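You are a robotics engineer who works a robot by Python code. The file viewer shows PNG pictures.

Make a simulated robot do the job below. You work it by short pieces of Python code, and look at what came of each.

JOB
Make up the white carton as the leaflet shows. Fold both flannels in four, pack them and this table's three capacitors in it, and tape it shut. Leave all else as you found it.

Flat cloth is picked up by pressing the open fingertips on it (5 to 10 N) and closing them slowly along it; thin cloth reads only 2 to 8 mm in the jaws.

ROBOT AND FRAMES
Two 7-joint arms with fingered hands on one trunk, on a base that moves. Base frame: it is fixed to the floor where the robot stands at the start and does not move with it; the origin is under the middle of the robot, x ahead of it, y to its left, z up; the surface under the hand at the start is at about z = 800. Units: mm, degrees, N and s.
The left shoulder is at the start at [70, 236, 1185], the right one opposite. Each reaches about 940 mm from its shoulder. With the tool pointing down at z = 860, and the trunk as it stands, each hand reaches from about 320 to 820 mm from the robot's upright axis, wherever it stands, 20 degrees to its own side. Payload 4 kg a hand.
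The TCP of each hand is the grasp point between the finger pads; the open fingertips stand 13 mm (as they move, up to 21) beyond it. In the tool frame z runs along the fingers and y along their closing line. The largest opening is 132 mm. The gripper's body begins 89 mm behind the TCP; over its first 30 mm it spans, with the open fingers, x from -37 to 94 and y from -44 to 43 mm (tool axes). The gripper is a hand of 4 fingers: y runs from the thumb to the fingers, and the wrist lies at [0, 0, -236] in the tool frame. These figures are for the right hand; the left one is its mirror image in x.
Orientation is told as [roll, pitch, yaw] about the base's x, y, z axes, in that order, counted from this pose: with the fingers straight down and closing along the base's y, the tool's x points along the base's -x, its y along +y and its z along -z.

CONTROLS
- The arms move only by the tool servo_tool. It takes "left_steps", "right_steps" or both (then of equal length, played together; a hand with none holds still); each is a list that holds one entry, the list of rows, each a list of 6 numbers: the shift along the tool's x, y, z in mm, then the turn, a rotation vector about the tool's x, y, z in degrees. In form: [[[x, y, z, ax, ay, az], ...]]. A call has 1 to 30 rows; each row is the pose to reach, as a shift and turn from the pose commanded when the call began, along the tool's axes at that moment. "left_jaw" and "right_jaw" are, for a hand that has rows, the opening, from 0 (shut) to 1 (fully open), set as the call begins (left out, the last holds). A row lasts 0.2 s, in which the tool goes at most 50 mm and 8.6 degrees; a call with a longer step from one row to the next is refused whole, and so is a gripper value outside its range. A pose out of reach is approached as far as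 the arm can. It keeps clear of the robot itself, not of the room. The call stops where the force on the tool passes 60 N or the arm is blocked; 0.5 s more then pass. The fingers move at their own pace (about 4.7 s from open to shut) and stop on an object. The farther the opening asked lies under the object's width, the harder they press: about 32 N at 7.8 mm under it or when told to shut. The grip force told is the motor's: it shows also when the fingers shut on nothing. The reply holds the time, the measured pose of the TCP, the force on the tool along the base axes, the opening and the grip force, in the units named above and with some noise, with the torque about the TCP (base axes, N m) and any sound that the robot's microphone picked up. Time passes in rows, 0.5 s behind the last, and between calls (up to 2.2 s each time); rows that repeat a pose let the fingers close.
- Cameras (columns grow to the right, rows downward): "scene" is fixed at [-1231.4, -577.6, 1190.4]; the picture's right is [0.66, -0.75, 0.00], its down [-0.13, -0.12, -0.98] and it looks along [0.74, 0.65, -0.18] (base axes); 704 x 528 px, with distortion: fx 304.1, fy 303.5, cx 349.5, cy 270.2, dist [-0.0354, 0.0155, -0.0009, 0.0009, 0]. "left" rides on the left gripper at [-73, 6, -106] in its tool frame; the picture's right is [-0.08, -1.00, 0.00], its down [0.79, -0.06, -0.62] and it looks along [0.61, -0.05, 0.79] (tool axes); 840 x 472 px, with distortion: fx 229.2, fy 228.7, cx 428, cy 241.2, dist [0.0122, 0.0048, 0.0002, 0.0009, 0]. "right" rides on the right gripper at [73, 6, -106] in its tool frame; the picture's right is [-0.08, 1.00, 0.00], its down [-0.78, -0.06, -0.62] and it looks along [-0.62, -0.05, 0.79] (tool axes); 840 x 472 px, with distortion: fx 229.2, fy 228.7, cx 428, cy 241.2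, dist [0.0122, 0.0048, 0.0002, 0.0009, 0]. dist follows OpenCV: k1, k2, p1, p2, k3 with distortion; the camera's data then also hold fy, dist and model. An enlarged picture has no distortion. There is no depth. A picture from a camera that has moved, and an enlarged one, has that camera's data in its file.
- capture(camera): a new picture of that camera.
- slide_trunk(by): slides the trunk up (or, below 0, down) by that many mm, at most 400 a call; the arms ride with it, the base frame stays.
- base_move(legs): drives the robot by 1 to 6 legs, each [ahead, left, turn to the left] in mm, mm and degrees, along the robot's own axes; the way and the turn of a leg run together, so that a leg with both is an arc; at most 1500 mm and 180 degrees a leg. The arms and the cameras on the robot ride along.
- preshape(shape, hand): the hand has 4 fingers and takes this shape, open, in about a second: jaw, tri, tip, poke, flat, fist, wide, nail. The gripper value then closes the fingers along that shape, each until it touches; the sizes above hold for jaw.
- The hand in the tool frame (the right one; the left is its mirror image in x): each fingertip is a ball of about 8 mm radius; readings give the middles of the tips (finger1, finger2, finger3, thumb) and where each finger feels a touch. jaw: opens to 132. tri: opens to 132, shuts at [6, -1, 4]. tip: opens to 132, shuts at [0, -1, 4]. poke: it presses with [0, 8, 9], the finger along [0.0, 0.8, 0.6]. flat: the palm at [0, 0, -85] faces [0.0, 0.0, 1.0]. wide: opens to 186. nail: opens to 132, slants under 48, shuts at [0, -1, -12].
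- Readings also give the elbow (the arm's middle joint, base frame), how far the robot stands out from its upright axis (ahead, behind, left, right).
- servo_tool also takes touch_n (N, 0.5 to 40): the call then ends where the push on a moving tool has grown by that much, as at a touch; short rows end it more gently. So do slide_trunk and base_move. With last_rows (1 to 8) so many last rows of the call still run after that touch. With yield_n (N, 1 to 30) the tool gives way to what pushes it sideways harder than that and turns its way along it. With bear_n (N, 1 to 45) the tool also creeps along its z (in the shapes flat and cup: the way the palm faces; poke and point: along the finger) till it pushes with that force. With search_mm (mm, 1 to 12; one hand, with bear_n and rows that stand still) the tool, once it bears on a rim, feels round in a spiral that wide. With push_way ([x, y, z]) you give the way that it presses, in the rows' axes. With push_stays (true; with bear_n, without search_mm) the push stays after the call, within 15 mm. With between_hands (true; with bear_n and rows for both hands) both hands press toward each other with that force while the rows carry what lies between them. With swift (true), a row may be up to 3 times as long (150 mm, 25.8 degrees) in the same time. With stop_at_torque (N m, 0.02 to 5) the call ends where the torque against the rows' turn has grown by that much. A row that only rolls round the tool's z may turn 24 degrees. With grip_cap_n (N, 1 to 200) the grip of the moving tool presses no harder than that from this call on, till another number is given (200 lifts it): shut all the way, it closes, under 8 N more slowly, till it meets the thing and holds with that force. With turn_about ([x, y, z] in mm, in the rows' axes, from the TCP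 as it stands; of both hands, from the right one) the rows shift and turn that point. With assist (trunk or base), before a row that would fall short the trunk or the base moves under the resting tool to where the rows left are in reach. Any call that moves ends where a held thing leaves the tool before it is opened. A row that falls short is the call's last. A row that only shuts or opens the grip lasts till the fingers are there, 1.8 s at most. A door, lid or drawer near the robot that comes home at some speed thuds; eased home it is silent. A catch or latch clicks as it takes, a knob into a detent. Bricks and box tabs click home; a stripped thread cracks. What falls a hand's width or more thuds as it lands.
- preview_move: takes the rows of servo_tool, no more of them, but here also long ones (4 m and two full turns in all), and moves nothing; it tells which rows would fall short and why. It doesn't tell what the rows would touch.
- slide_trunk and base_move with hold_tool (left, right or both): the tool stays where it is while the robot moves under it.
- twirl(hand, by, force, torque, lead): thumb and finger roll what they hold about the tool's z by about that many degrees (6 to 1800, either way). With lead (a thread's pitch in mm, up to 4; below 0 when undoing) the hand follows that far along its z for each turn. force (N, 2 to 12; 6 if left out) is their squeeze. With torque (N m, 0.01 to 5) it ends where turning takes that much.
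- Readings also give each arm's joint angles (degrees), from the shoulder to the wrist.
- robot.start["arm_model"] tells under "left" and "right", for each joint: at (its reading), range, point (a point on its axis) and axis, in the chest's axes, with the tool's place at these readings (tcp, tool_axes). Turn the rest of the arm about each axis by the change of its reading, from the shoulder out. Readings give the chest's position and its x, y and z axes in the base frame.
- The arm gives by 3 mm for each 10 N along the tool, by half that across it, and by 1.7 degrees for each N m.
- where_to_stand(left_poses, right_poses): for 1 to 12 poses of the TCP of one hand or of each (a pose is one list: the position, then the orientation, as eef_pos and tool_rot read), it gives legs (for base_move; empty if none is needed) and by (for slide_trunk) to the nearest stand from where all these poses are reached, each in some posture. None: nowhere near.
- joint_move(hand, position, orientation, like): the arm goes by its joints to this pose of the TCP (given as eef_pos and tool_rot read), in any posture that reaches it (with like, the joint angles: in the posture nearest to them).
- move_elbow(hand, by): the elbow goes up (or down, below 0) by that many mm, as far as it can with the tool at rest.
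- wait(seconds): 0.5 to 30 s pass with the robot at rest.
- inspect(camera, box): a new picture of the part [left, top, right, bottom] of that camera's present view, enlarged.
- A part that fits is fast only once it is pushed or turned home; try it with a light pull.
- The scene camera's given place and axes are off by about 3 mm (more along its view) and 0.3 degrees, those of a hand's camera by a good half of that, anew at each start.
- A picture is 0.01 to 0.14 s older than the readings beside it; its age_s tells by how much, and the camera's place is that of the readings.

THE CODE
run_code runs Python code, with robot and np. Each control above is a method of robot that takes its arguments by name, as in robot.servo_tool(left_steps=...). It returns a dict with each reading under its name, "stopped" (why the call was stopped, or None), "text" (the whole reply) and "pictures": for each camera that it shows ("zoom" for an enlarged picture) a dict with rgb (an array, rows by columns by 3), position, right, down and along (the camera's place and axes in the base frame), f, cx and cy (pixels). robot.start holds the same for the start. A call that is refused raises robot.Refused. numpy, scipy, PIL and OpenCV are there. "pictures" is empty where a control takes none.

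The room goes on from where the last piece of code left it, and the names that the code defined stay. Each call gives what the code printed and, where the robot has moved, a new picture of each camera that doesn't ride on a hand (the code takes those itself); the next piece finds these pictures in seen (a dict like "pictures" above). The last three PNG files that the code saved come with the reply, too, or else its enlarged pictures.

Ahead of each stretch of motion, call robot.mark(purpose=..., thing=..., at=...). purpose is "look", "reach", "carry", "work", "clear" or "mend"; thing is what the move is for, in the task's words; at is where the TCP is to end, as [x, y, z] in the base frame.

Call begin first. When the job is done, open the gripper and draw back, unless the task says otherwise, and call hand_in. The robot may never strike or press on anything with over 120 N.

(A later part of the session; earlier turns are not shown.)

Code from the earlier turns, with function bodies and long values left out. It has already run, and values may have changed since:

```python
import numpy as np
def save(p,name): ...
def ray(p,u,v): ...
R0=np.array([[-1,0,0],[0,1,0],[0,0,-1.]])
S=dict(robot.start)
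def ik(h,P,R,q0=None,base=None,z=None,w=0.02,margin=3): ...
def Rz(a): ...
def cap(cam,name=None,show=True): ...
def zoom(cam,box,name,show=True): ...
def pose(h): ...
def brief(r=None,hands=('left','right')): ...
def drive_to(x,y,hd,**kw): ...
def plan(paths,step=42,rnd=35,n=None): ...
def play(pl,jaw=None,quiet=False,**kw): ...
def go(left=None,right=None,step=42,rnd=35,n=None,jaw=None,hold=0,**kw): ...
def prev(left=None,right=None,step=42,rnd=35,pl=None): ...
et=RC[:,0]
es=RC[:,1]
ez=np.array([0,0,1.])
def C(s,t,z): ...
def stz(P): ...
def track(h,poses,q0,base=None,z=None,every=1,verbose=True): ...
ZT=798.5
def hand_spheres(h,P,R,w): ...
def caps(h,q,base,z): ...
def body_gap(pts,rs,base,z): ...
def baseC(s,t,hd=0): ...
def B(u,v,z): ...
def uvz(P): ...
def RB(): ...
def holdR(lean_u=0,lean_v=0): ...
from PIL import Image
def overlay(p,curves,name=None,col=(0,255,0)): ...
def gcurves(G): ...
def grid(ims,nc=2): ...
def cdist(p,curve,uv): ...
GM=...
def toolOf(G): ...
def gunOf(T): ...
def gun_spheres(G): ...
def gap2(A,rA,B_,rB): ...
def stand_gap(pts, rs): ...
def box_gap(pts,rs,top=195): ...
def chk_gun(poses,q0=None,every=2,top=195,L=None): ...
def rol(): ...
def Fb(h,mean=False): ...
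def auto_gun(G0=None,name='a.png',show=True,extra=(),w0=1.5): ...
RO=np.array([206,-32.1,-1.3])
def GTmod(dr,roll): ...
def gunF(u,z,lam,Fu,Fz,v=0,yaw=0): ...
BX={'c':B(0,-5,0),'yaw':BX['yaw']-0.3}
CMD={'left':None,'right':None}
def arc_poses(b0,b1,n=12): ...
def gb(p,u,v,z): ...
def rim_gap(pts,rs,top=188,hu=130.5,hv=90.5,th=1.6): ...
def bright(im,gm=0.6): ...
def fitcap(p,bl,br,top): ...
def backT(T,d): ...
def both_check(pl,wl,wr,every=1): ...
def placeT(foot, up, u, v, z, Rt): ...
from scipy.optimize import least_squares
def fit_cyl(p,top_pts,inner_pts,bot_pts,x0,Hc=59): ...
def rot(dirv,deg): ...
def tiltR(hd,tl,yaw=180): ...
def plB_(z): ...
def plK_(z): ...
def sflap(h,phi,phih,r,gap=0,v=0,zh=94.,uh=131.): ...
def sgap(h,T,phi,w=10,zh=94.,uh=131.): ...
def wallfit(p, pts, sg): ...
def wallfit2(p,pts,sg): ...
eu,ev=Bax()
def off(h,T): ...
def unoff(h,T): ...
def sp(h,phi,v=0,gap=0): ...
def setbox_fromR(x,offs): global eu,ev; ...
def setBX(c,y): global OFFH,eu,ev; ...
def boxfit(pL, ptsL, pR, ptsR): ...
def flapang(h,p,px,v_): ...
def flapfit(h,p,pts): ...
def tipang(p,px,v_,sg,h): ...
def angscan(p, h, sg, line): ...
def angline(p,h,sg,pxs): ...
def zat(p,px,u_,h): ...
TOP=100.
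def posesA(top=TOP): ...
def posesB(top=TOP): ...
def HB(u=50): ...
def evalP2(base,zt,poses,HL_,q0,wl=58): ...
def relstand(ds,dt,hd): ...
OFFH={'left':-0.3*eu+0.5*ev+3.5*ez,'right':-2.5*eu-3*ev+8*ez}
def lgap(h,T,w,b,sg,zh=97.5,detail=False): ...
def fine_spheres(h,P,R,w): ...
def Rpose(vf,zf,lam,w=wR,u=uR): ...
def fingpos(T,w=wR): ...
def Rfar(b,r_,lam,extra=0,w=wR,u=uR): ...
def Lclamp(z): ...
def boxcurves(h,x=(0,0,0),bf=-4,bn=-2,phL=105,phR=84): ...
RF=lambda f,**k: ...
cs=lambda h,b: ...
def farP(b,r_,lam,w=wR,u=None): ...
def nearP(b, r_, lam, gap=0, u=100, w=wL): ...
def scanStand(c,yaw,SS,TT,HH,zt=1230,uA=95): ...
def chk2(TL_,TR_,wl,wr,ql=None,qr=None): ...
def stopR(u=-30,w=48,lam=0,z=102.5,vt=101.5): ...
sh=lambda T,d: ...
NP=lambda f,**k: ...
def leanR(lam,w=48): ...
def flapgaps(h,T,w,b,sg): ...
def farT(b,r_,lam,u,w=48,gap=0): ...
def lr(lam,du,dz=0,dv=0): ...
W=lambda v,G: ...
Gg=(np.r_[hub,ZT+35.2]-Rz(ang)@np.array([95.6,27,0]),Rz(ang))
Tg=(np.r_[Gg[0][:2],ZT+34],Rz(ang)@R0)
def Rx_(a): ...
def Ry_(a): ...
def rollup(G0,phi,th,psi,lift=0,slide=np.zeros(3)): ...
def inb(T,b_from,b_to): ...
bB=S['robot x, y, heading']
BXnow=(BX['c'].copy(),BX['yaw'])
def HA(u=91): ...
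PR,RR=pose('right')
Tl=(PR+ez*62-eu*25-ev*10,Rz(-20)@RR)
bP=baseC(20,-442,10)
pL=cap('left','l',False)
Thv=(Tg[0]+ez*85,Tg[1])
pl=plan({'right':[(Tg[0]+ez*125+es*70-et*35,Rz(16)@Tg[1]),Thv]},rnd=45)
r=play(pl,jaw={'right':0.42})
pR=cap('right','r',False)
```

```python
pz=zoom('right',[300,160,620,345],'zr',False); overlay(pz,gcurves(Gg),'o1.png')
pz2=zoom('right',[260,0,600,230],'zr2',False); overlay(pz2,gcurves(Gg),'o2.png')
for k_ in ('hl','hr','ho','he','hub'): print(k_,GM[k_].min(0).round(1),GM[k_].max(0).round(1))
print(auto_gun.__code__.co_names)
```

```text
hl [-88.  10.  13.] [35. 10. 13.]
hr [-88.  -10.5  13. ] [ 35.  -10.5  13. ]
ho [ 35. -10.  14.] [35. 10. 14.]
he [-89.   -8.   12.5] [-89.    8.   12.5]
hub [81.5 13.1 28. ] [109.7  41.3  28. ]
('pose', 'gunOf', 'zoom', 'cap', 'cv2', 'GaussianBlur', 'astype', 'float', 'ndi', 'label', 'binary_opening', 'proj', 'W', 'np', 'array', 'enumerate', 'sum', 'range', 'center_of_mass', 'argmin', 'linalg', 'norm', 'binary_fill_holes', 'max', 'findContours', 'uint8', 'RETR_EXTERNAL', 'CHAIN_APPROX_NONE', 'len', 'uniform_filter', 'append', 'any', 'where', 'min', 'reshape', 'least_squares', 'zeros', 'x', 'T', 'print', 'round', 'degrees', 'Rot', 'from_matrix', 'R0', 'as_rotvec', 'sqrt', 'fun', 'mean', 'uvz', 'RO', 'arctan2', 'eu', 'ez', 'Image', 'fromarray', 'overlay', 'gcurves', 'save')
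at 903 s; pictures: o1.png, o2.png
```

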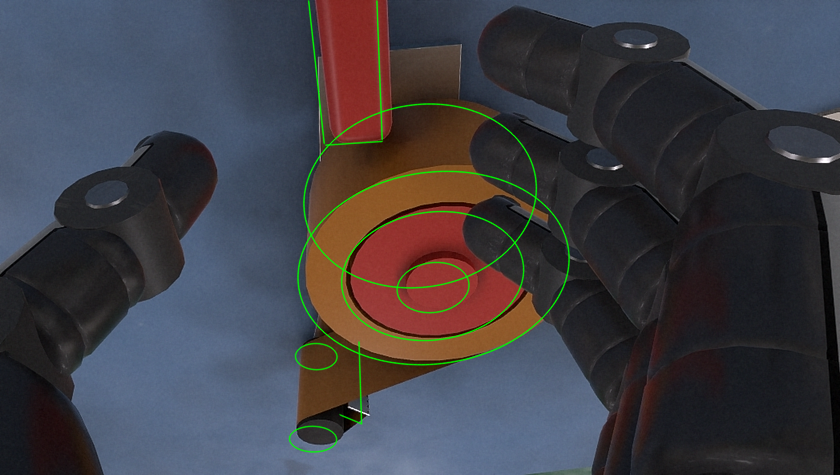

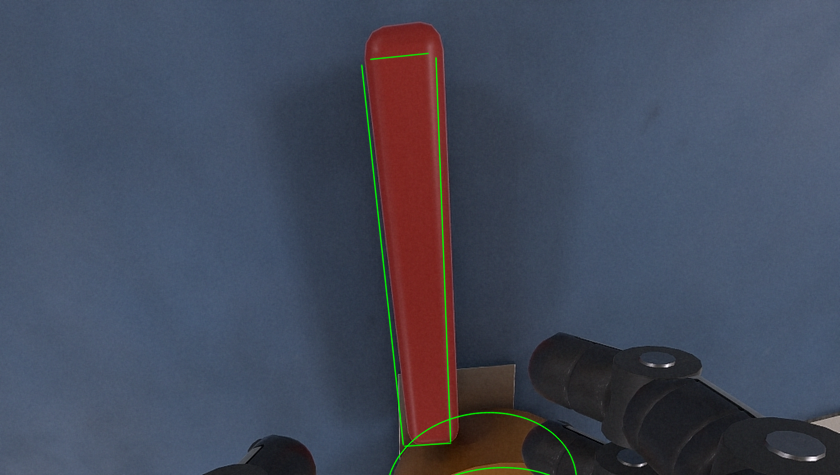

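```python
obs=[(pz,'roll',[(307,280),(331,329),(430,361),(520,340),(470,165),(370,185)]),(pz,'red',[(344,272),(378,222),(445,202),(420,339),(500,322)]),(pz,'roller',[(297,432),(343,431),(320,444),(320,419)]),(pz,'hub',[(405,283),(477,282),(441,305),(441,259)]),
     (pz2,'hl',[(441,70),(456,410)]),(pz2,'hr',[(369,70),(408,415)]),(pz2,'he',[(400,58)]),(pR,'hl',[(443,150)])]
def fitflat(obs,G0):
    mk=lambda x:(G0[0]+x[:3],Rz(x[3])@G0[1])
    s_=least_squares(lambda x:np.concatenate([cdist(p,W(GM[k],mk(x)),uv) for p,k,uv in obs]),np.zeros(4)); return mk(s_.x),s_.x,s_.fun
Gf,xx,ff=fitflat(obs[:-1],Gg); print(xx.round(1),ff.round(1),Gf[0],Gf[0][2]-ZT)
a=overlay(pz,gcurves(Gf)); b=overlay(pz2,gcurves(Gf)); Image.fromarray(grid([a,b])).save('o1.png')
```

```text
[ 0.7  2.4 -2.2  0.5] [-0.4  0.6  0.6  2.   0.7  0.4  2.3  2.2  1.8  1.8  2.8  0.2  0.  -1.4  1.2 -0.3  0.6 -0.9 -0.8  0.6 -0.5 -0.1 -0.9  0.7] [ 768.3 -555.7  831.5] 32.95347388389234
at 903 s; pictures: o1.png
```

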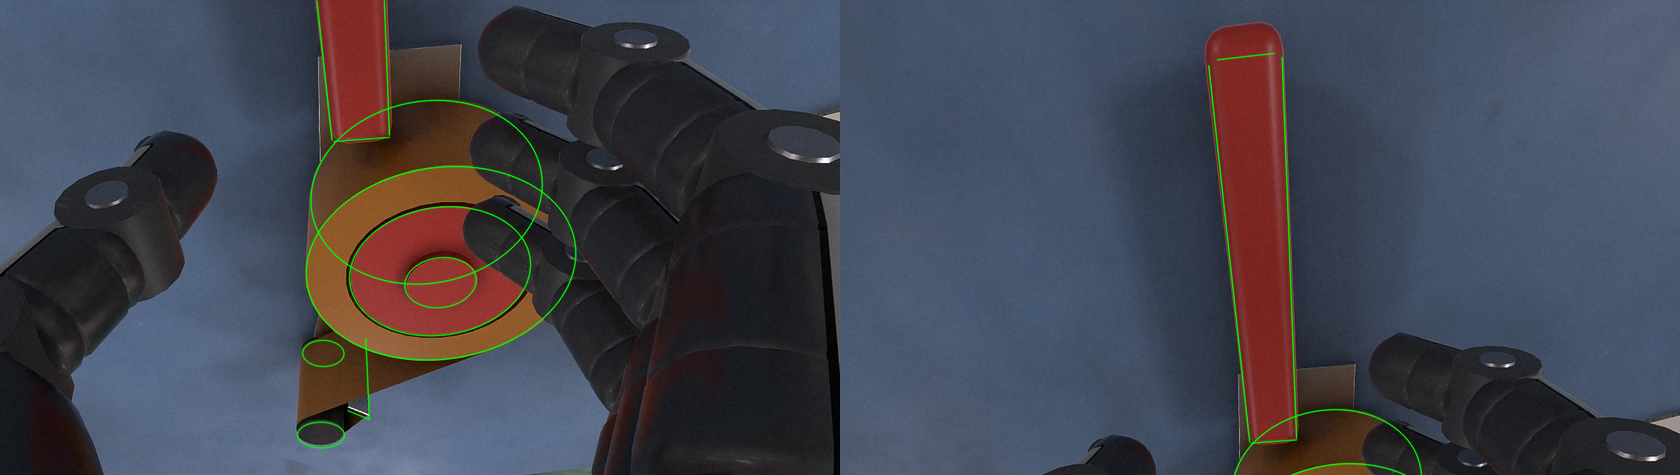

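```python
Gg=Gf; Tg=(np.r_[Gg[0][:2],ZT+34.5]+Gg[1][:,1]*1.0,Gg[1]@R0)
robot.mark(purpose='reach',thing='tape gun',at=Tg[0].round().tolist())
r=go(right=[Tg],n=5,jaw={'right':0.27},quiet=True)
r=play({'right':[Tg]*4},jaw={'right':0.0},grip_cap_n=200)
GT=(Tg[1].T@(Gg[0]-pose('right')[0]),R0.copy()); print(GT[0])
auto_gun()
print(GT)
```

```text
t 906.7 stopped=None base=[123.7, -191.1, 2.8] chestz=1240.1
 R P[767.5, -556.0, 833.5] rpy[0.1, 0.0, -15.3] F[0.0, -1.9, 0.7] M[0.21, 0.11, -0.09] w18.0 g31.9 q[96, 38, -123, 63, -65, 17, 45]
  >> left_mean force: [-1.95, 4.04, 15.85] | left_touch: [[-23.2, 33.9, 14.5], [-0.2, 33.8, 14.2], [22.9, 32.4, 13.7], [1.3, -34.9, 13.2]] | right_mean force: [0.57, -1.19, 0.79] | right_touch: [[23.3, 10.0, 5.3], [0.6, 10.0, 5.3], [-23.2, 10.4, 5.9], [-0.3, -11.5, 2.4]] | right joints allow a turn about the tool's z of: [140.0, -230.0] | stops so far: 1, the hardest at 85 N
[-0.7  0.5  2. ]
gun in tool [  5.5 -12.2  -5.1] [4.2 1.7 7.9] rms 2.37 | roller [-688.4  127.1   31.4] lam 86.6 axis off (u,z) deg [-4.6 57.1]
(array([-0.7,  0.5,  2. ]), array([[-1.,  0.,  0.],
       [ 0.,  1.,  0.],
       [ 0.,  0., -1.]]))
at 907 s; pictures: scene, a.png
```

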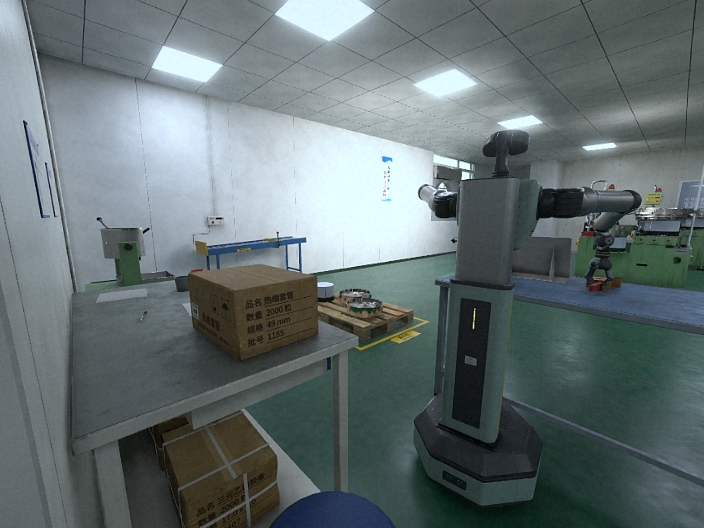

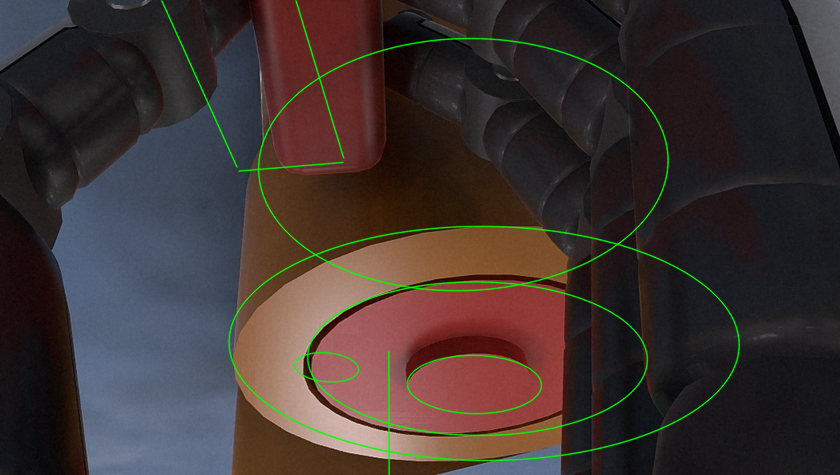

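```python
pR=cap('right','r',False); Gn=gunOf(pose('right'))
pz=zoom('right',[330,180,600,420],'zr',False)
a=overlay(pR,gcurves(Gn)); b=overlay(pz,gcurves(Gn)); Image.fromarray(a).save('o1.png'); Image.fromarray(b).save('o2.png')
bP=S['robot x, y, heading']; bT=baseC(440,-552,-32); zt=S['chest position'][2]
PA=posesA()
# where the gun is to hang when the base arrives: beside the right end wall
Tpre=gunF(-200,150,-22,0,0,v=-10)[0]
Tcar=inb(Tpre,bT,bP); print('carry pose at this stand',stz(Tcar[0]).round(),stz(gunOf(Tcar)[0]+gunOf(Tcar)[1]@RO).round(),Tcar[1][:,2].round(2))
RU=[(0,0,0),(12,3,-5),(30,9,-14),(50,17,-25),(70,26,-35),(85,35,-42)]
Ts=[toolOf(rollup(Gn,*f)) for f in RU[1:]]
T_a=toolOf(rollup(Gn,90,52,-42,lift=45,slide=-et*90-es*10))
pl=plan({'right':Ts+[T_a,Tcar]},rnd=25); print(len(pl['right']))
chk_gun(pl['right'],every=2,top=103)
prev(pl=pl)
```

```text
carry pose at this stand [166. 392. 330.] [215. 293. 152.] [ 0.5  0.8 -0. ]
31
0 [ 770. -554.  837.] [  95   38 -123   61  -64   20   44] 0 roller [-705.  123.   32.] stand 80 box 372 cap 121 left 470 body 350 low 0
2 [ 777. -547.  855.] [  94   42 -119   58  -62   28   45] 0 roller [-712.  120.   34.] stand 85 box 362 cap 115 left 478 body 360 low 4
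4 [ 788. -540.  875.] [  92   47 -113   56  -59   36   48] 0 roller [-719.  116.   35.] stand 91 box 352 cap 116 left 486 body 369 low 8
6 [ 801. -535.  893.] [  87   52 -104   56  -53   40   54] 0 roller [-724.  112.   34.] stand 99 box 345 cap 127 left 494 body 378 low 10
8 [ 813. -531.  910.] [ 79  58 -93  60 -45  42  64] 0 roller [-726.  107.   31.] stand 111 box 342 cap 145 left 503 body 383 low 11
10 [ 825. -531.  925.] [ 67  63 -81  66 -31  40  76] 0 roller [-728.  102.   28.] stand 113 box 345 cap 167 left 505 body 385 low 11
12 [ 835. -532.  938.] [ 53  66 -70  72 -14  37  89] 0 roller [-727.   98.   23.] stand 102 box 352 cap 190 left 506 body 383 low 10
14 [ 846. -537.  951.] [ 41  66 -62  76   2  31 100] 0 roller [-725.   93.   19.] stand 96 box 366 cap 216 left 513 body 376 low 8
16 [ 831. -553.  985.] [ 32  70 -56  84  14  25 113] 0 roller [-715.   64.   28.] stand 127 box 396 cap 221 left 518 body 378 low 20
18 [ 791. -568. 1041.] [ 26  81 -53  95  22  21 132] 0 roller [-681.   13.   58.] stand 172 box 438 cap 235 left 526 body 392 low 51
20 [ 822. -494. 1058.] [ 34  73 -52  97   7  17 138] 0 roller [-583.   51.   59.] stand 91 box 386 cap 230 left 506 body 375 low 52
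22 [ 854. -419. 1073.] [ 43  64 -52  95  -5  14 144] 0 roller [-485.   86.   67.] stand 8 box 325 cap 213 left 460 body 357 low 59
24 [ 886. -344. 1089.] [ 51  53 -52  89 -13  13 152] 0 roller [-388.  119.   82.] stand -33 box 236 cap 218 left 408 body 339 low 73
26 [ 918. -268. 1104.] [ 57  41 -53  79 -19  14 159] 0 roller [-293.  149.  104.] stand -33 box 154 cap 224 left 349 body 322 low 94
28 [ 950. -193. 1120.] [ 63  28 -54  64 -23  18 165] 0 roller [-201.  179.  134.] stand -33 box 103 cap 219 left 284 body 310 low 122
30 [ 967. -152. 1128.] [ 67  20 -54  53 -24  22 167] 0 roller [-153.  195.  152.] stand -33 box 99 cap 221 left 255 body 306 low 140
every row is in reach
right fingertips at the last pose, as now bent (base frame): [[989.0, -161.0, 1144.0], [981.0, -156.0, 1123.0], [973.0, -152.0, 1102.0], [953.0, -142.0, 1137.0]]
at 907 s; pictures: scene, o1.png, o2.png
```

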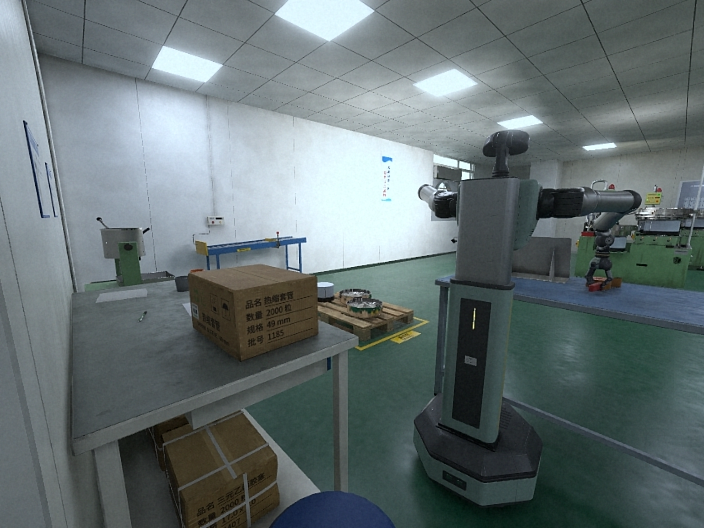

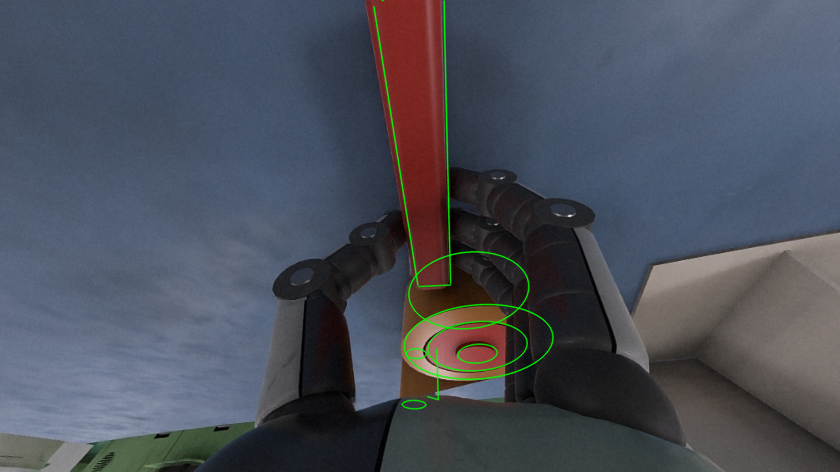

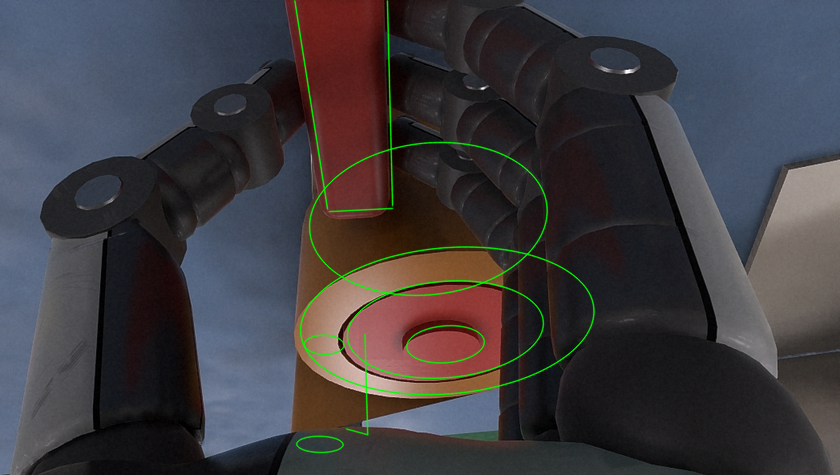

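```python
GT=(np.array([-0.7,-0.7,1.2]),R0.copy()); Gn=gunOf(pose('right'))
Ts=[toolOf(rollup(Gn,*f)) for f in RU[1:]]
Gc=rollup(Gn,90,74,-28); Tc=(C(-95,165,275),toolOf(Gc)[1]); print(Tc[1][:,2].round(2))
T_a=toolOf(rollup(Gn,90,50,-40,lift=32,slide=-et*60+es*10))
pl=plan({'right':Ts+[T_a,Tc]},rnd=25); print(len(pl['right']))
chk_gun(pl['right'][10:],every=2,top=103,q0=[67,63,-81,66,-31,40,76])
prev(pl=pl)
def arcbase(b0,b1,n=8):
    x0,y0,h0=b0; d=Rz(-h0)@np.array([b1[0]-x0,b1[1]-y0,0]); a=np.radians(b1[2]-h0)
    V=lambda a: np.array([[np.sin(a)/a,-(1-np.cos(a))/a],[(1-np.cos(a))/a,np.sin(a)/a]]); w=np.linalg.solve(V(a),d[:2]); out=[]
    for k in np.linspace(1e-3,1,n):
        p=Rz(h0)@np.r_[V(a*k)@(w*k),0]; out.append((x0+p[0],y0+p[1],h0+np.degrees(a*k)))
    return out
q=np.array([35,60,-52,100,0,15,145.]); q,e,er=ik('right',*Tc,q0=q); ql=np.array(S['left_joint angles'],float)
for bb in arcbase(bP,bT):
    T=inb(Tc,bP,bb); a,ra=caps('right',q,bb,zt); hs,hr_=hand_spheres('right',*T,20); gs,gr=gun_spheres(gunOf(T)); A_=np.vstack([a[3:],hs,gs]); rA=np.r_[ra[3:],hr_,gr]
    ql,e,er=ik('left',*pose('left'),q0=ql,base=bb,z=zt); lb,lr_=caps('left',ql,bb,zt); h2,r2=hand_spheres('left',*pose('left'),50)
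    print(stz(np.r_[bb[:2],ZT]).round()[:2],round(bb[2]+7.25),'tcp',stz(T[0]).round(),'stand',round(stand_gap(A_,rA)),'box',round(box_gap(A_,rA,103)),'left',round(gap2(A_,rA,np.vstack([lb,h2]),np.r_[lr_,r2])),'| L',ql.round().astype(int),round(e+3*er),'body',round(body_gap(np.vstack([lb[5:],h2]),np.r_[lr_[5:],r2],bb,zt)))
```

```text
[0.7 0.7 0. ]
25
0 [ 824. -531.  924.] [ 69  62 -83  65 -34  41  74] 0 roller [-729.  102.   29.] stand 113 box 346 cap 164 left 506 body 385 low 12
2 [ 834. -532.  937.] [ 56  65 -72  71 -18  38  86] 0 roller [-729.   98.   25.] stand 105 box 352 cap 186 left 507 body 384 low 11
4 [ 844. -536.  950.] [ 44  66 -64  75  -2  33  98] 0 roller [-727.   93.   21.] stand 98 box 364 cap 211 left 513 body 378 low 9
6 [ 846. -545.  971.] [ 34  66 -57  80  11  27 108] 0 roller [-719.   83.   21.] stand 108 box 384 cap 222 left 514 body 373 low 12
8 [ 808. -554. 1025.] [ 28  75 -53  91  18  24 126] 0 roller [-678.   39.   46.] stand 150 box 419 cap 226 left 523 body 386 low 39
10 [ 769. -488. 1045.] [ 26  80 -53 104  18  18 134] 0 roller [-572.   13.   51.] stand 114 box 364 cap 190 left 479 body 370 low 44
12 [ 730. -420. 1063.] [ 26  81 -53 115  16  13 140] 0 roller [-466.  -14.   60.] stand 92 box 296 cap 118 left 421 body 337 low 53
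14 [ 709. -382. 1074.] [ 26  80 -52 120  15  10 143] 0 roller [-407.  -30.   67.] stand 98 box 248 cap 75 left 388 body 314 low 60
every row is in reach
right fingertips at the last pose, as now bent (base frame): [[718.0, -385.0, 1100.0], [723.0, -389.0, 1078.0], [727.0, -394.0, 1056.0], [697.0, -368.0, 1069.0]]
[  21. -440.] 10 tcp [-95. 165. 275.] stand 98 box 248 left 387 | L [ 111   42 -122  106  -70   11  -16] 0 body 252
[  74. -475.] 4 tcp [-105.  115.  275.] stand 155 box 238 left 384 | L [ 110   42 -121  105  -70   11  -10] 0 body 252
[ 131. -503.] -2 tcp [-109.   64.  275.] stand 212 box 226 left 380 | L [ 109   41 -120  105  -71   11   -4] 0 body 251
[ 190. -526.] -8 tcp [-108.   13.  275.] stand 268 box 219 left 378 | L [ 109   41 -119  104  -71   11    2] 0 body 250
[ 251. -542.] -14 tcp [-101.  -37.  275.] stand 324 box 218 left 375 | L [ 108   41 -119  104  -71   11    8] 0 body 250
[ 313. -552.] -20 tcp [-89. -86. 275.] stand 378 box 222 left 372 | L [ 108   40 -118  103  -72   11   13] 0 body 249
[ 377. -555.] -26 tcp [ -73. -134.  275.] stand 429 box 231 left 370 | L [ 107   40 -117  102  -72   11   19] 0 body 249
[ 440. -552.] -32 tcp [ -51. -180.  275.] stand 474 box 245 left 368 | L [ 107   40 -117  101  -72   11   25] 0 body 248
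at 907 s; pictures: scene
```

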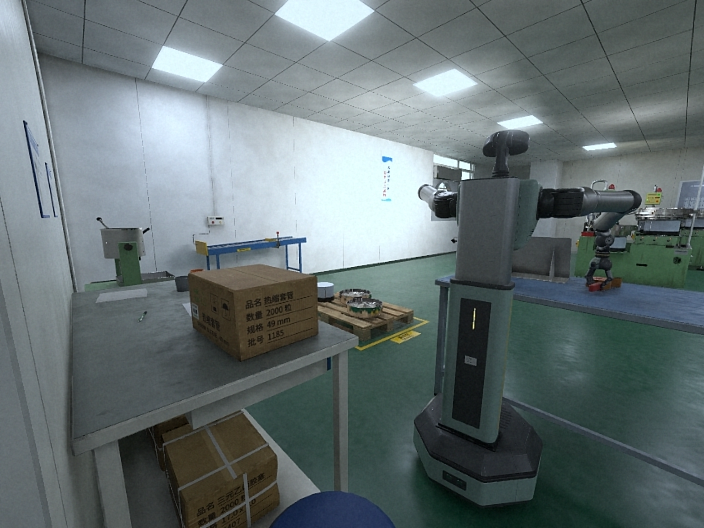

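```python
Tc=(C(-55,160,278),Tc[1])
pl=plan({'right':Ts+[T_a,Tc]},rnd=25); print(len(pl['right']))
chk_gun(pl['right'][-6:],every=5,top=103,q0=[28,75,-53,91,18,24,126])
robot.mark(purpose='carry',thing='tape gun',at=Tc[0].round().tolist())
r=play(pl)
pR=cap('right','r',False); Gn=gunOf(pose('right'))
pz=zoom('right',[330,180,600,420],'zr',False)
a=overlay(pR,gcurves(Gn)); b=overlay(pz,gcurves(Gn)); Image.fromarray(a).save('o1.png'); Image.fromarray(b).save('o2.png')
z=zoom('scene',[500,180,660,310],'z')
```

```text
25
0 [ 780. -494. 1041.] [ 27  78 -53 102  17  18 131] 0 roller [-589.   24.   50.] stand 113 box 370 cap 192 left 484 body 372 low 43
5 [ 709. -342. 1076.] [ 28  75 -53 123  12   4 140] 0 roller [-368.  -19.   70.] stand 96 box 209 cap 77 left 348 body 291 low 63
t 912.2 stopped=None base=[123.7, -191.0, 2.8] chestz=1240.0
 R P[708.6, -342.9, 1076.5] rpy[90.3, 74.0, -43.2] F[0.6, -1.3, -2.3] M[-0.14, 0.35, 0.2] w18.0 g31.9 q[27, 76, -52, 124, 12, 4, 140]
  >> left_touch: [[-22.9, 34.1, 13.9], [0.0, 33.5, 13.9], [22.5, 33.8, 14.7], [-0.5, -36.3, 13.7]] | right_touch: [[23.0, 10.5, 4.7], [-0.1, 10.2, 5.3], [-22.8, 9.0, 4.6], [0.2, -12.5, 2.7]] | right joints allow a turn about the tool's z of: [30.0, -310.0] | stops so far: 1, the hardest at 85 N
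at 912 s; pictures: scene, o1.png, o2.png, z.png
```

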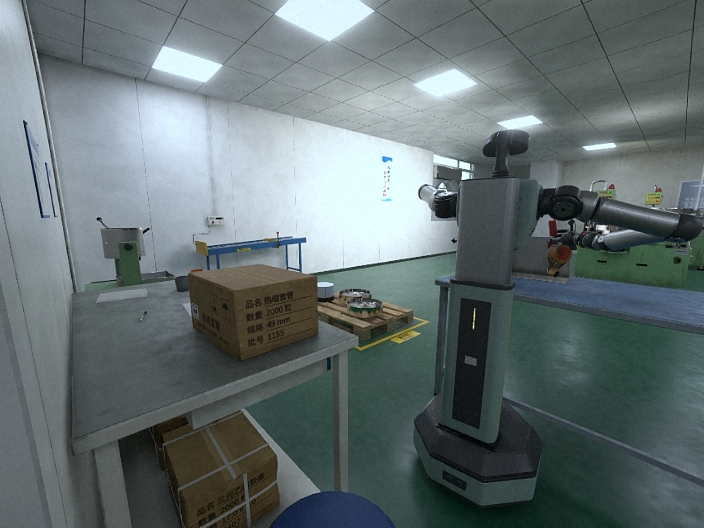

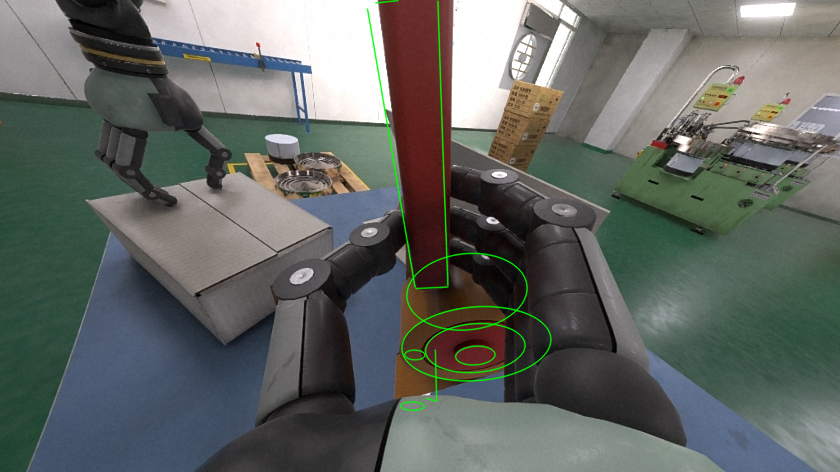

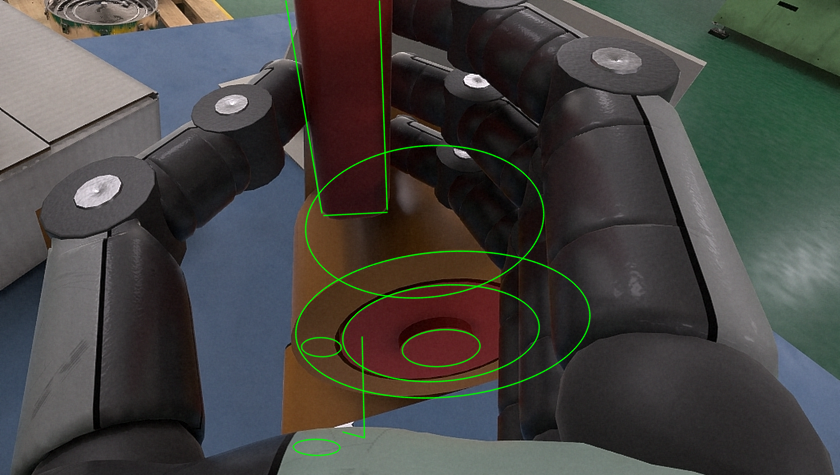

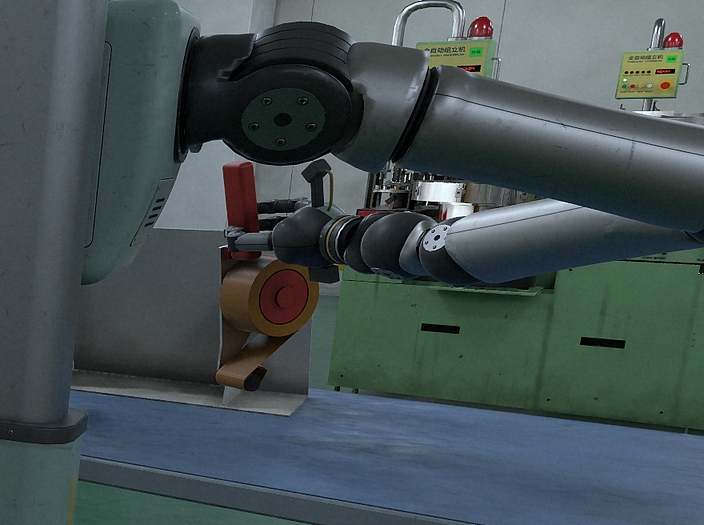

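```python
robot.mark(purpose='carry',thing='tape gun',at=inb(Tc,bP,bT)[0].round().tolist())
r=drive_to(*bT,hold_tool='left'); CMD['right']=None; CMD['left']=None; brief(r)
print(stz(np.r_[S['robot x, y, heading'][:2],ZT]),uvz(unoff('left',pose('left'))[0]),Fb('left'))
pL=cap('left','l',False); pR=cap('right','r',False)
overlay(pL,boxcurves('left',bf=90,bn=90,phR=None,phL=None),'o1.png'); overlay(pR,boxcurves('right',bf=90,bn=90,phR=None,phL=None),'o2.png')
```

```text
t 921.4 stopped=None base=[66.7, 241.3, -39.4] chestz=1239.6
 L P[620.3, 83.1, 916.8] rpy[0.7, 0.0, 105.4] F[-1.5, 0.9, 17.1] M[0.22, -0.11, 0.13] w50.0 g0.7 q[107, 40, -116, 102, -72, 10, 25]
 R P[398.7, -265.6, 1077.0] rpy[90.5, 73.9, -85.1] F[-0.5, -1.2, -2.5] M[0.15, 0.31, 0.16] w18.0 g32.4 q[27, 76, -52, 124, 12, 4, 140]
  >> left_touch: [[-25.0, 34.5, 14.0], [-1.6, 33.7, 15.0], -, [-1.8, -36.4, 13.1]] | right_touch: [[22.1, 9.4, 4.6], [0.3, 9.3, 5.4], [-23.0, 8.0, 4.7], [0.4, -13.2, 3.2]] | stops so far: 1, the hardest at 85 N
[ 442.3 -551.     0. ] [ 85.6  -1.9 114.8] (array([ 1.3, -1.2, 17.1]), array([-0.2,  0.2,  0.1]))
at 921 s; pictures: scene, o1.png, o2.png
```

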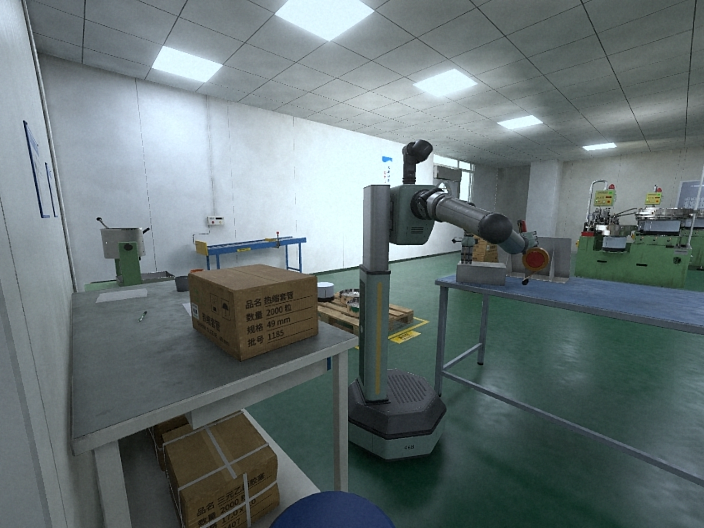

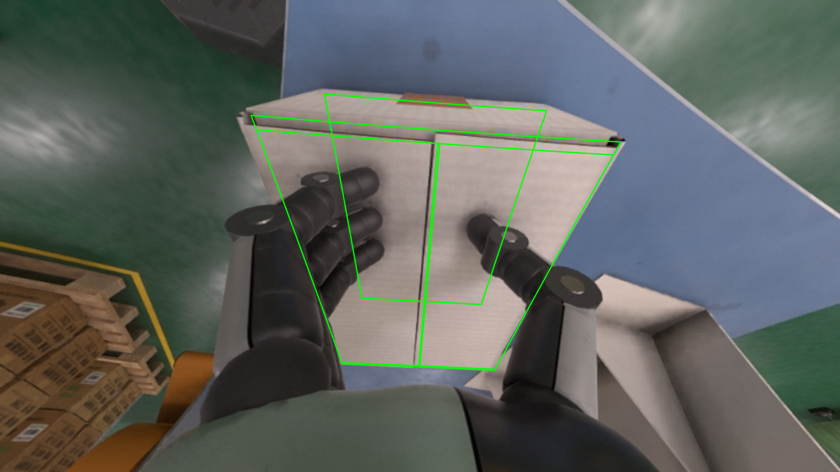

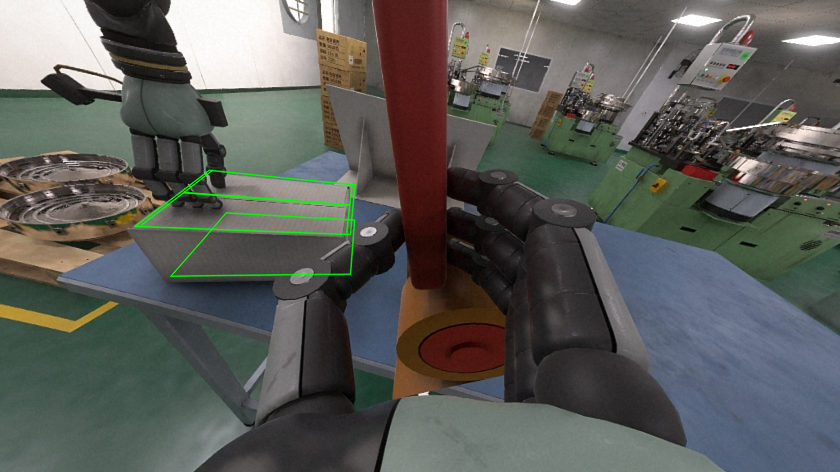

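```python
setBX(B(1.5,-2,0),BX['yaw'])
auto_gun()
Tpre,dl=gunF(-178,50,-25,0,0); print(dl)
via=gunF(-235,75,-20,0,0,v=-80,yaw=-5)[0]
pl=plan({'right':[via,Tpre]},rnd=60); print(len(pl['right']))
chk_gun(pl['right'],every=2,top=103)
prev(pl=pl)
```

```text
gun in tool [  5.8 -11.7  -5.6] [3.3 2.  6.3] rms 2.09 | roller [-225.9 -312.1   78.4] lam 22.4 axis off (u,z) deg [14.1 -3.1]
1.5646003166073066
11
0 [ 412. -270. 1076.] [ 29  73 -52 121   9   4 142] 0 roller [-216. -299.   69.] stand 436 box 194 cap 172 left 328 body 296 low 61
2 [ 476. -290. 1071.] [ 37  61 -52 109   0   6 150] 0 roller [-219. -238.   63.] stand 376 box 143 cap 119 left 316 body 312 low 55
4 [ 550. -314. 1065.] [ 46  49 -53  93  -8  11 158] 0 roller [-223. -169.   64.] stand 305 box 98 cap 65 left 292 body 316 low 54
6 [ 624. -333. 1057.] [ 53  36 -54  72 -14  18 164] 0 roller [-226. -101.   71.] stand 232 box 83 cap 45 left 275 body 306 low 59
8 [ 692. -308. 1036.] [ 59  22 -57  53 -17  26 166] 0 roller [-197.  -33.   63.] stand 166 box 54 cap 82 left 244 body 294 low 50
10 [ 723. -282. 1022.] [ 61  15 -59  44 -17  30 166] 0 roller [-173.    0.   53.] stand 136 box 31 cap 114 left 224 body 287 low 40
every row is in reach
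right fingertips at the last pose, as now bent (base frame): [[735.0, -302.0, 1035.0], [732.0, -292.0, 1015.0], [729.0, -282.0, 995.0], [721.0, -264.0, 1030.0]]
at 921 s; pictures: scene, a.png
```

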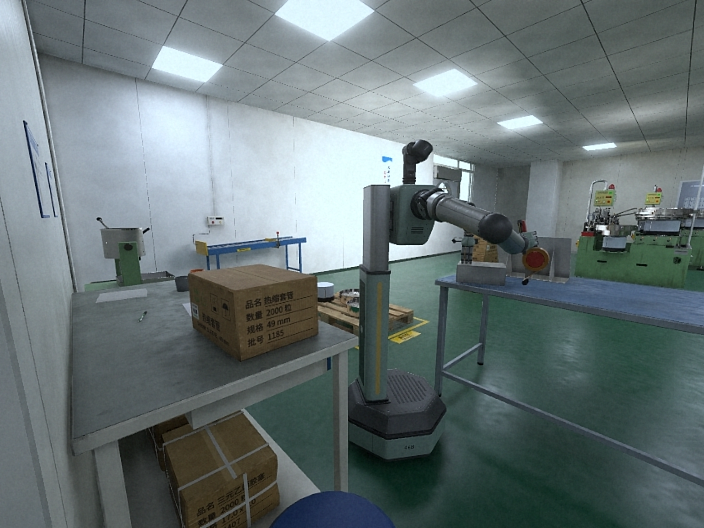

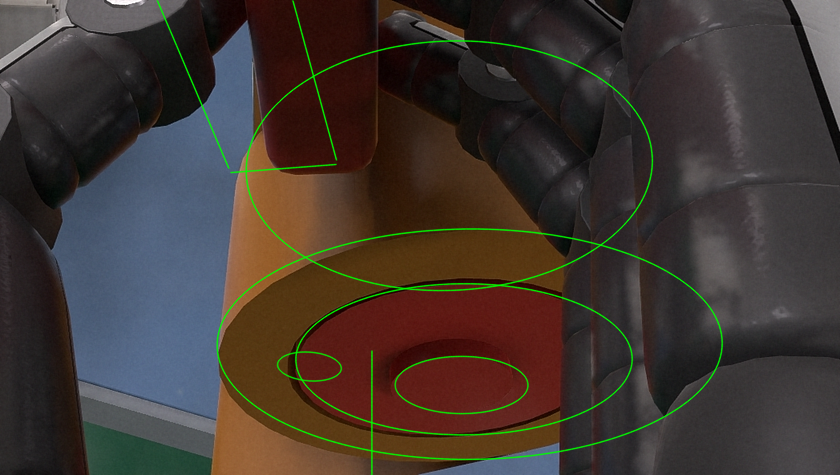

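```python
PA=posesA(); PB=posesB()
print([round(d,1) for T,d in PA],[round(d,1) for T,d in PB])
seqT=[via,Tpre]+[T for T,d in PA]
pl=plan({'right':seqT},rnd=15); print(len(pl['right']))
w_,Q=track('right',pl['right'],S['right_joint angles'],every=2)
prev(pl=pl)
```

```text
[np.float64(16.8), np.float64(16.9), np.float64(7.9), np.float64(3.8), np.float64(-3.5), np.float64(-3.3), np.float64(-3.0)] [np.float64(-3.0), np.float64(-1.5), np.float64(0.7), np.float64(-3.9), np.float64(-4.9), np.float64(-16.3), np.float64(-16.3), np.float64(-12.7)]
23
r 0 [ 412. -270. 1076.] [ 29  73 -52 121   9   4 142] 0.0 0.0
r 2 [ 480. -292. 1070.] [ 38  61 -52 108  -1   6 151] 0.0 0.0
r 4 [ 557. -316. 1064.] [ 46  47 -53  91  -9  12 159] 0.0 0.0
r 6 [ 634. -341. 1058.] [ 55  34 -54  68 -15  20 165] 0.0 0.0
r 8 [ 698. -303. 1034.] [ 60  21 -57  52 -17  26 166] 0.0 0.0
r 10 [ 718. -266. 1017.] [ 58  15 -52  48 -21  25 169] 0.0 0.0
r 12 [ 713. -248. 1061.] [ 54  15 -40  58 -31  15 169] 0.0 0.0
r 14 [ 706. -224. 1088.] [ 53  18 -43  68 -27  10 161] 0.0 0.0
r 16 [ 694. -183. 1110.] [ 52  21 -46  79 -24   3 153] 0.0 0.0
r 18 [ 682. -142. 1118.] [ 51  23 -50  88 -19  -3 142] 0.0 0.0
r 20 [ 661.  -70. 1120.] [ 48  22 -53  99 -15 -14 137] 0.0 0.0
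r 22 [ 649.  -27. 1120.] [ 46  21 -56 105 -12 -20 134] 0.0 0.0
every row is in reach
right fingertips at the last pose, as now bent (base frame): [[657.0, -36.0, 1145.0], [658.0, -38.0, 1122.0], [659.0, -41.0, 1099.0], [647.0, -7.0, 1117.0]]
at 921 s; pictures: scene
```

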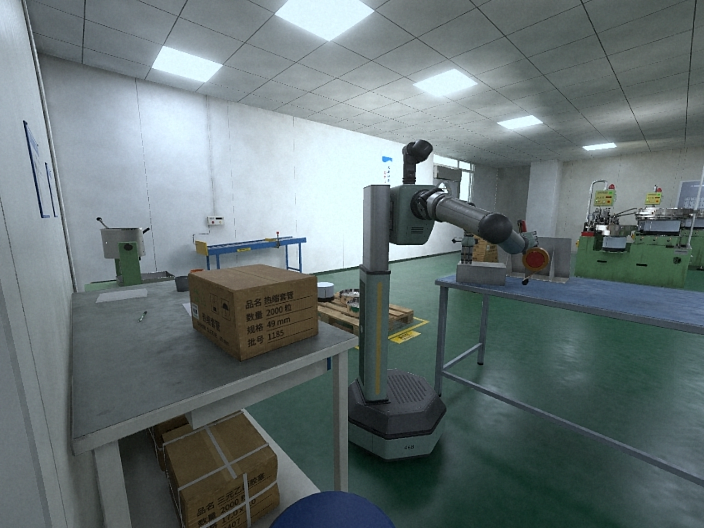

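```python
Tpre,dl=gunF(-172,48,-25,0,0)
via=gunF(-222,66,-21,0,0,v=-70,yaw=-4)[0]
pl=plan({'right':[via,Tpre]},rnd=60)
robot.mark(purpose='carry',thing='tape gun',at=Tpre[0].round().tolist())
r=play(pl); print(rol())
Gn=gunOf(pose('right'))
pR=cap('right','r',False); pS=zoom('scene',[450,225,550,300],'zs',False)
OFFs=dict(OFFH); OFFH['right']=np.zeros(3)
a=overlay(pR,gcurves(Gn)+boxcurves('right',bf=90,bn=90,phR=None,phL=None)); b=overlay(pS,gcurves(Gn)+boxcurves('right',bf=90,bn=90,phR=None,phL=None))
Image.fromarray(a).save('o1.png'); Image.fromarray(b).save('o2.png'); save(pS,'o3.png')
```

```text
t 924.7 stopped=None base=[66.7, 241.1, -39.4] chestz=1239.3
 R P[721.6, -275.8, 1018.8] rpy[-90.5, 63.8, 105.7] F[-0.5, -0.9, -2.6] M[-0.16, 0.24, 0.07] w18.0 g32.0 q[57, 14, -45, 46, -28, 24, 153]
  >> left_touch: [[-25.2, 34.8, 14.6], [-2.3, 33.5, 13.6], -, [-2.5, -34.5, 12.9]] | right_touch: [[22.9, 9.1, 5.4], [-0.2, 10.0, 4.4], [-22.7, 10.6, 5.0], [0.0, -13.3, 2.9]] | right joints allow a turn about the tool's z of: [110.0, -360.0] | stops so far: 1, the hardest at 85 N
(array([-168.4,    1.2,   49.3]), -26.2)
at 925 s; pictures: scene, o1.png, o2.png, o3.png
```

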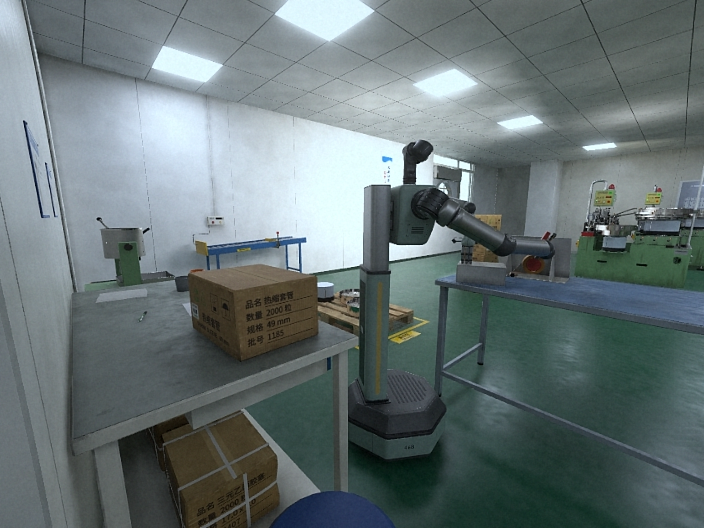

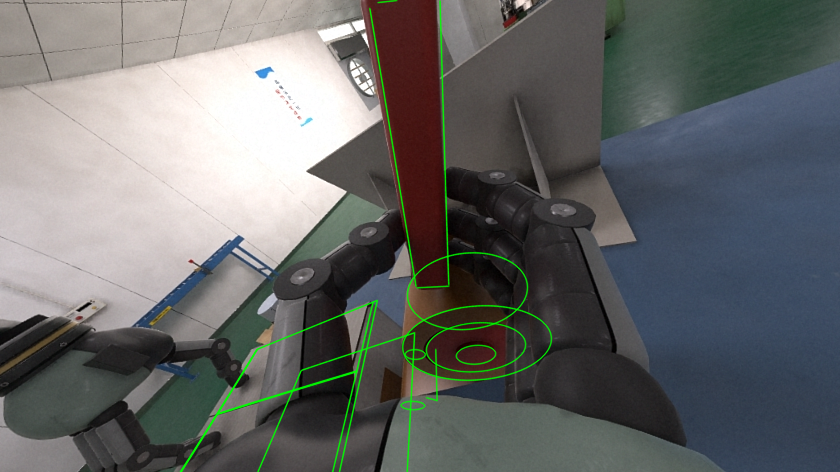

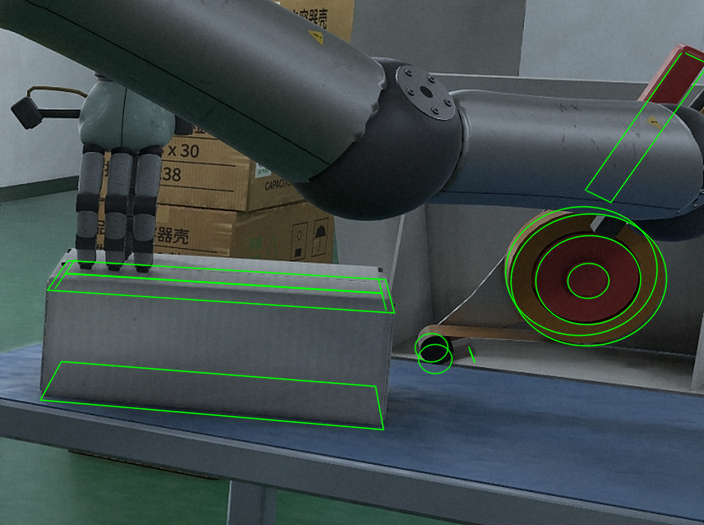

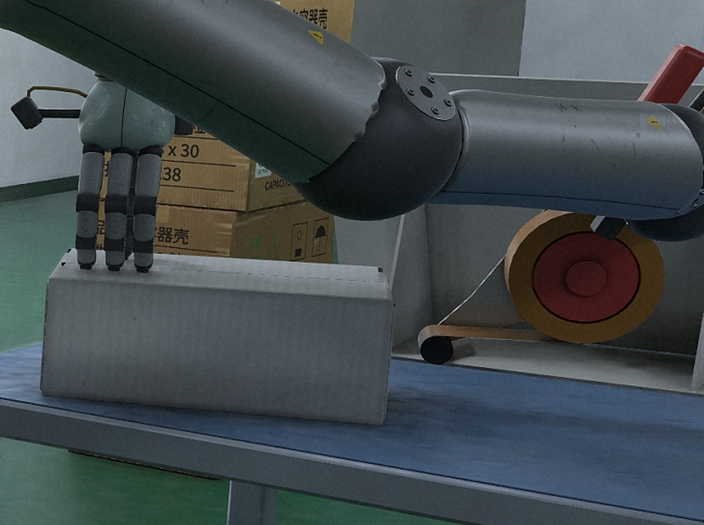

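```python
pLz=zoom('left',[330,320,530,420],'zl',False)
pRz=zoom('right',[330,280,470,420],'zr',False)
OFFH['left']=np.zeros(3)
bc=boxcurves('right',bf=90,bn=90,phR=None,phL=None)
overlay(pLz,gcurves(Gn)+bc,'o1.png'); overlay(pRz,gcurves(Gn)+bc,'o2.png'); save(pRz,'o3.png')
```

```text
at 925 s; pictures: o1.png, o2.png, o3.png
```

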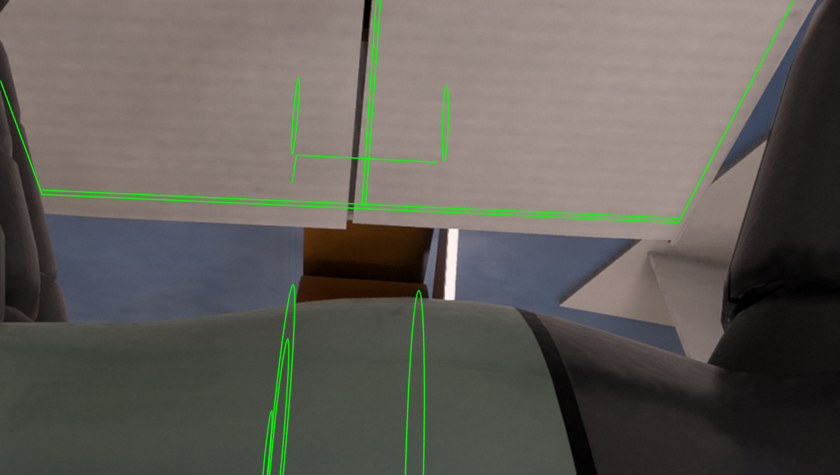

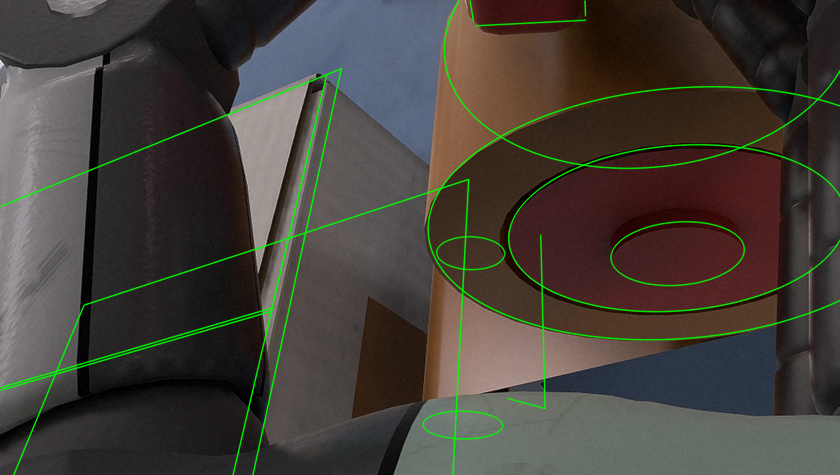

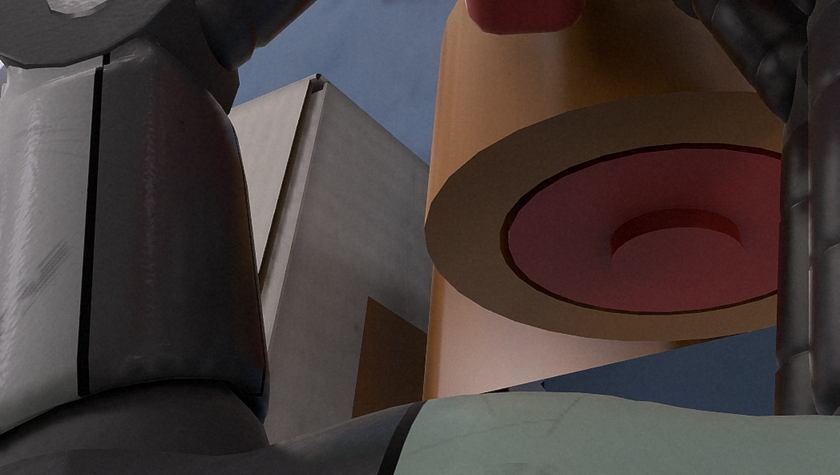

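```python
def onu(p,px,py,u):
    o,d=np.array(p['position']),ray(p,px,py); d=d[1] if isinstance(d,tuple) else d
    k=(u-uvz(o)[0])/(d@eu); return uvz(o+k*d).round(1)
pL2=zoom('left',[220,80,640,316],'zl2')
print('seam R end',gb(pLz,350,224,103),'far R corner',gb(pLz,668,240,100))
rc=uvz(Gn[0]+Gn[1]@np.array([95.6,27,0])); print('roll centre',rc)
print('roll edges',onu(pLz,303,277,rc[0]+25),onu(pLz,426,284,rc[0]+25),'web',onu(pLz,304,229,-205),onu(pLz,433,229,-205))
```

```text
seam R end [-126.3   -3.4  103. ] far R corner [-134.6   88.8  100. ]
roll centre [-270.2   -0.4  122.3]
roll edges [-245.2  -20.4   71.8] [-245.2   26.5   72.5] web [-205.   -19.8   71.5] [-205.    26.    69.6]
at 925 s; pictures: zl2.png
```

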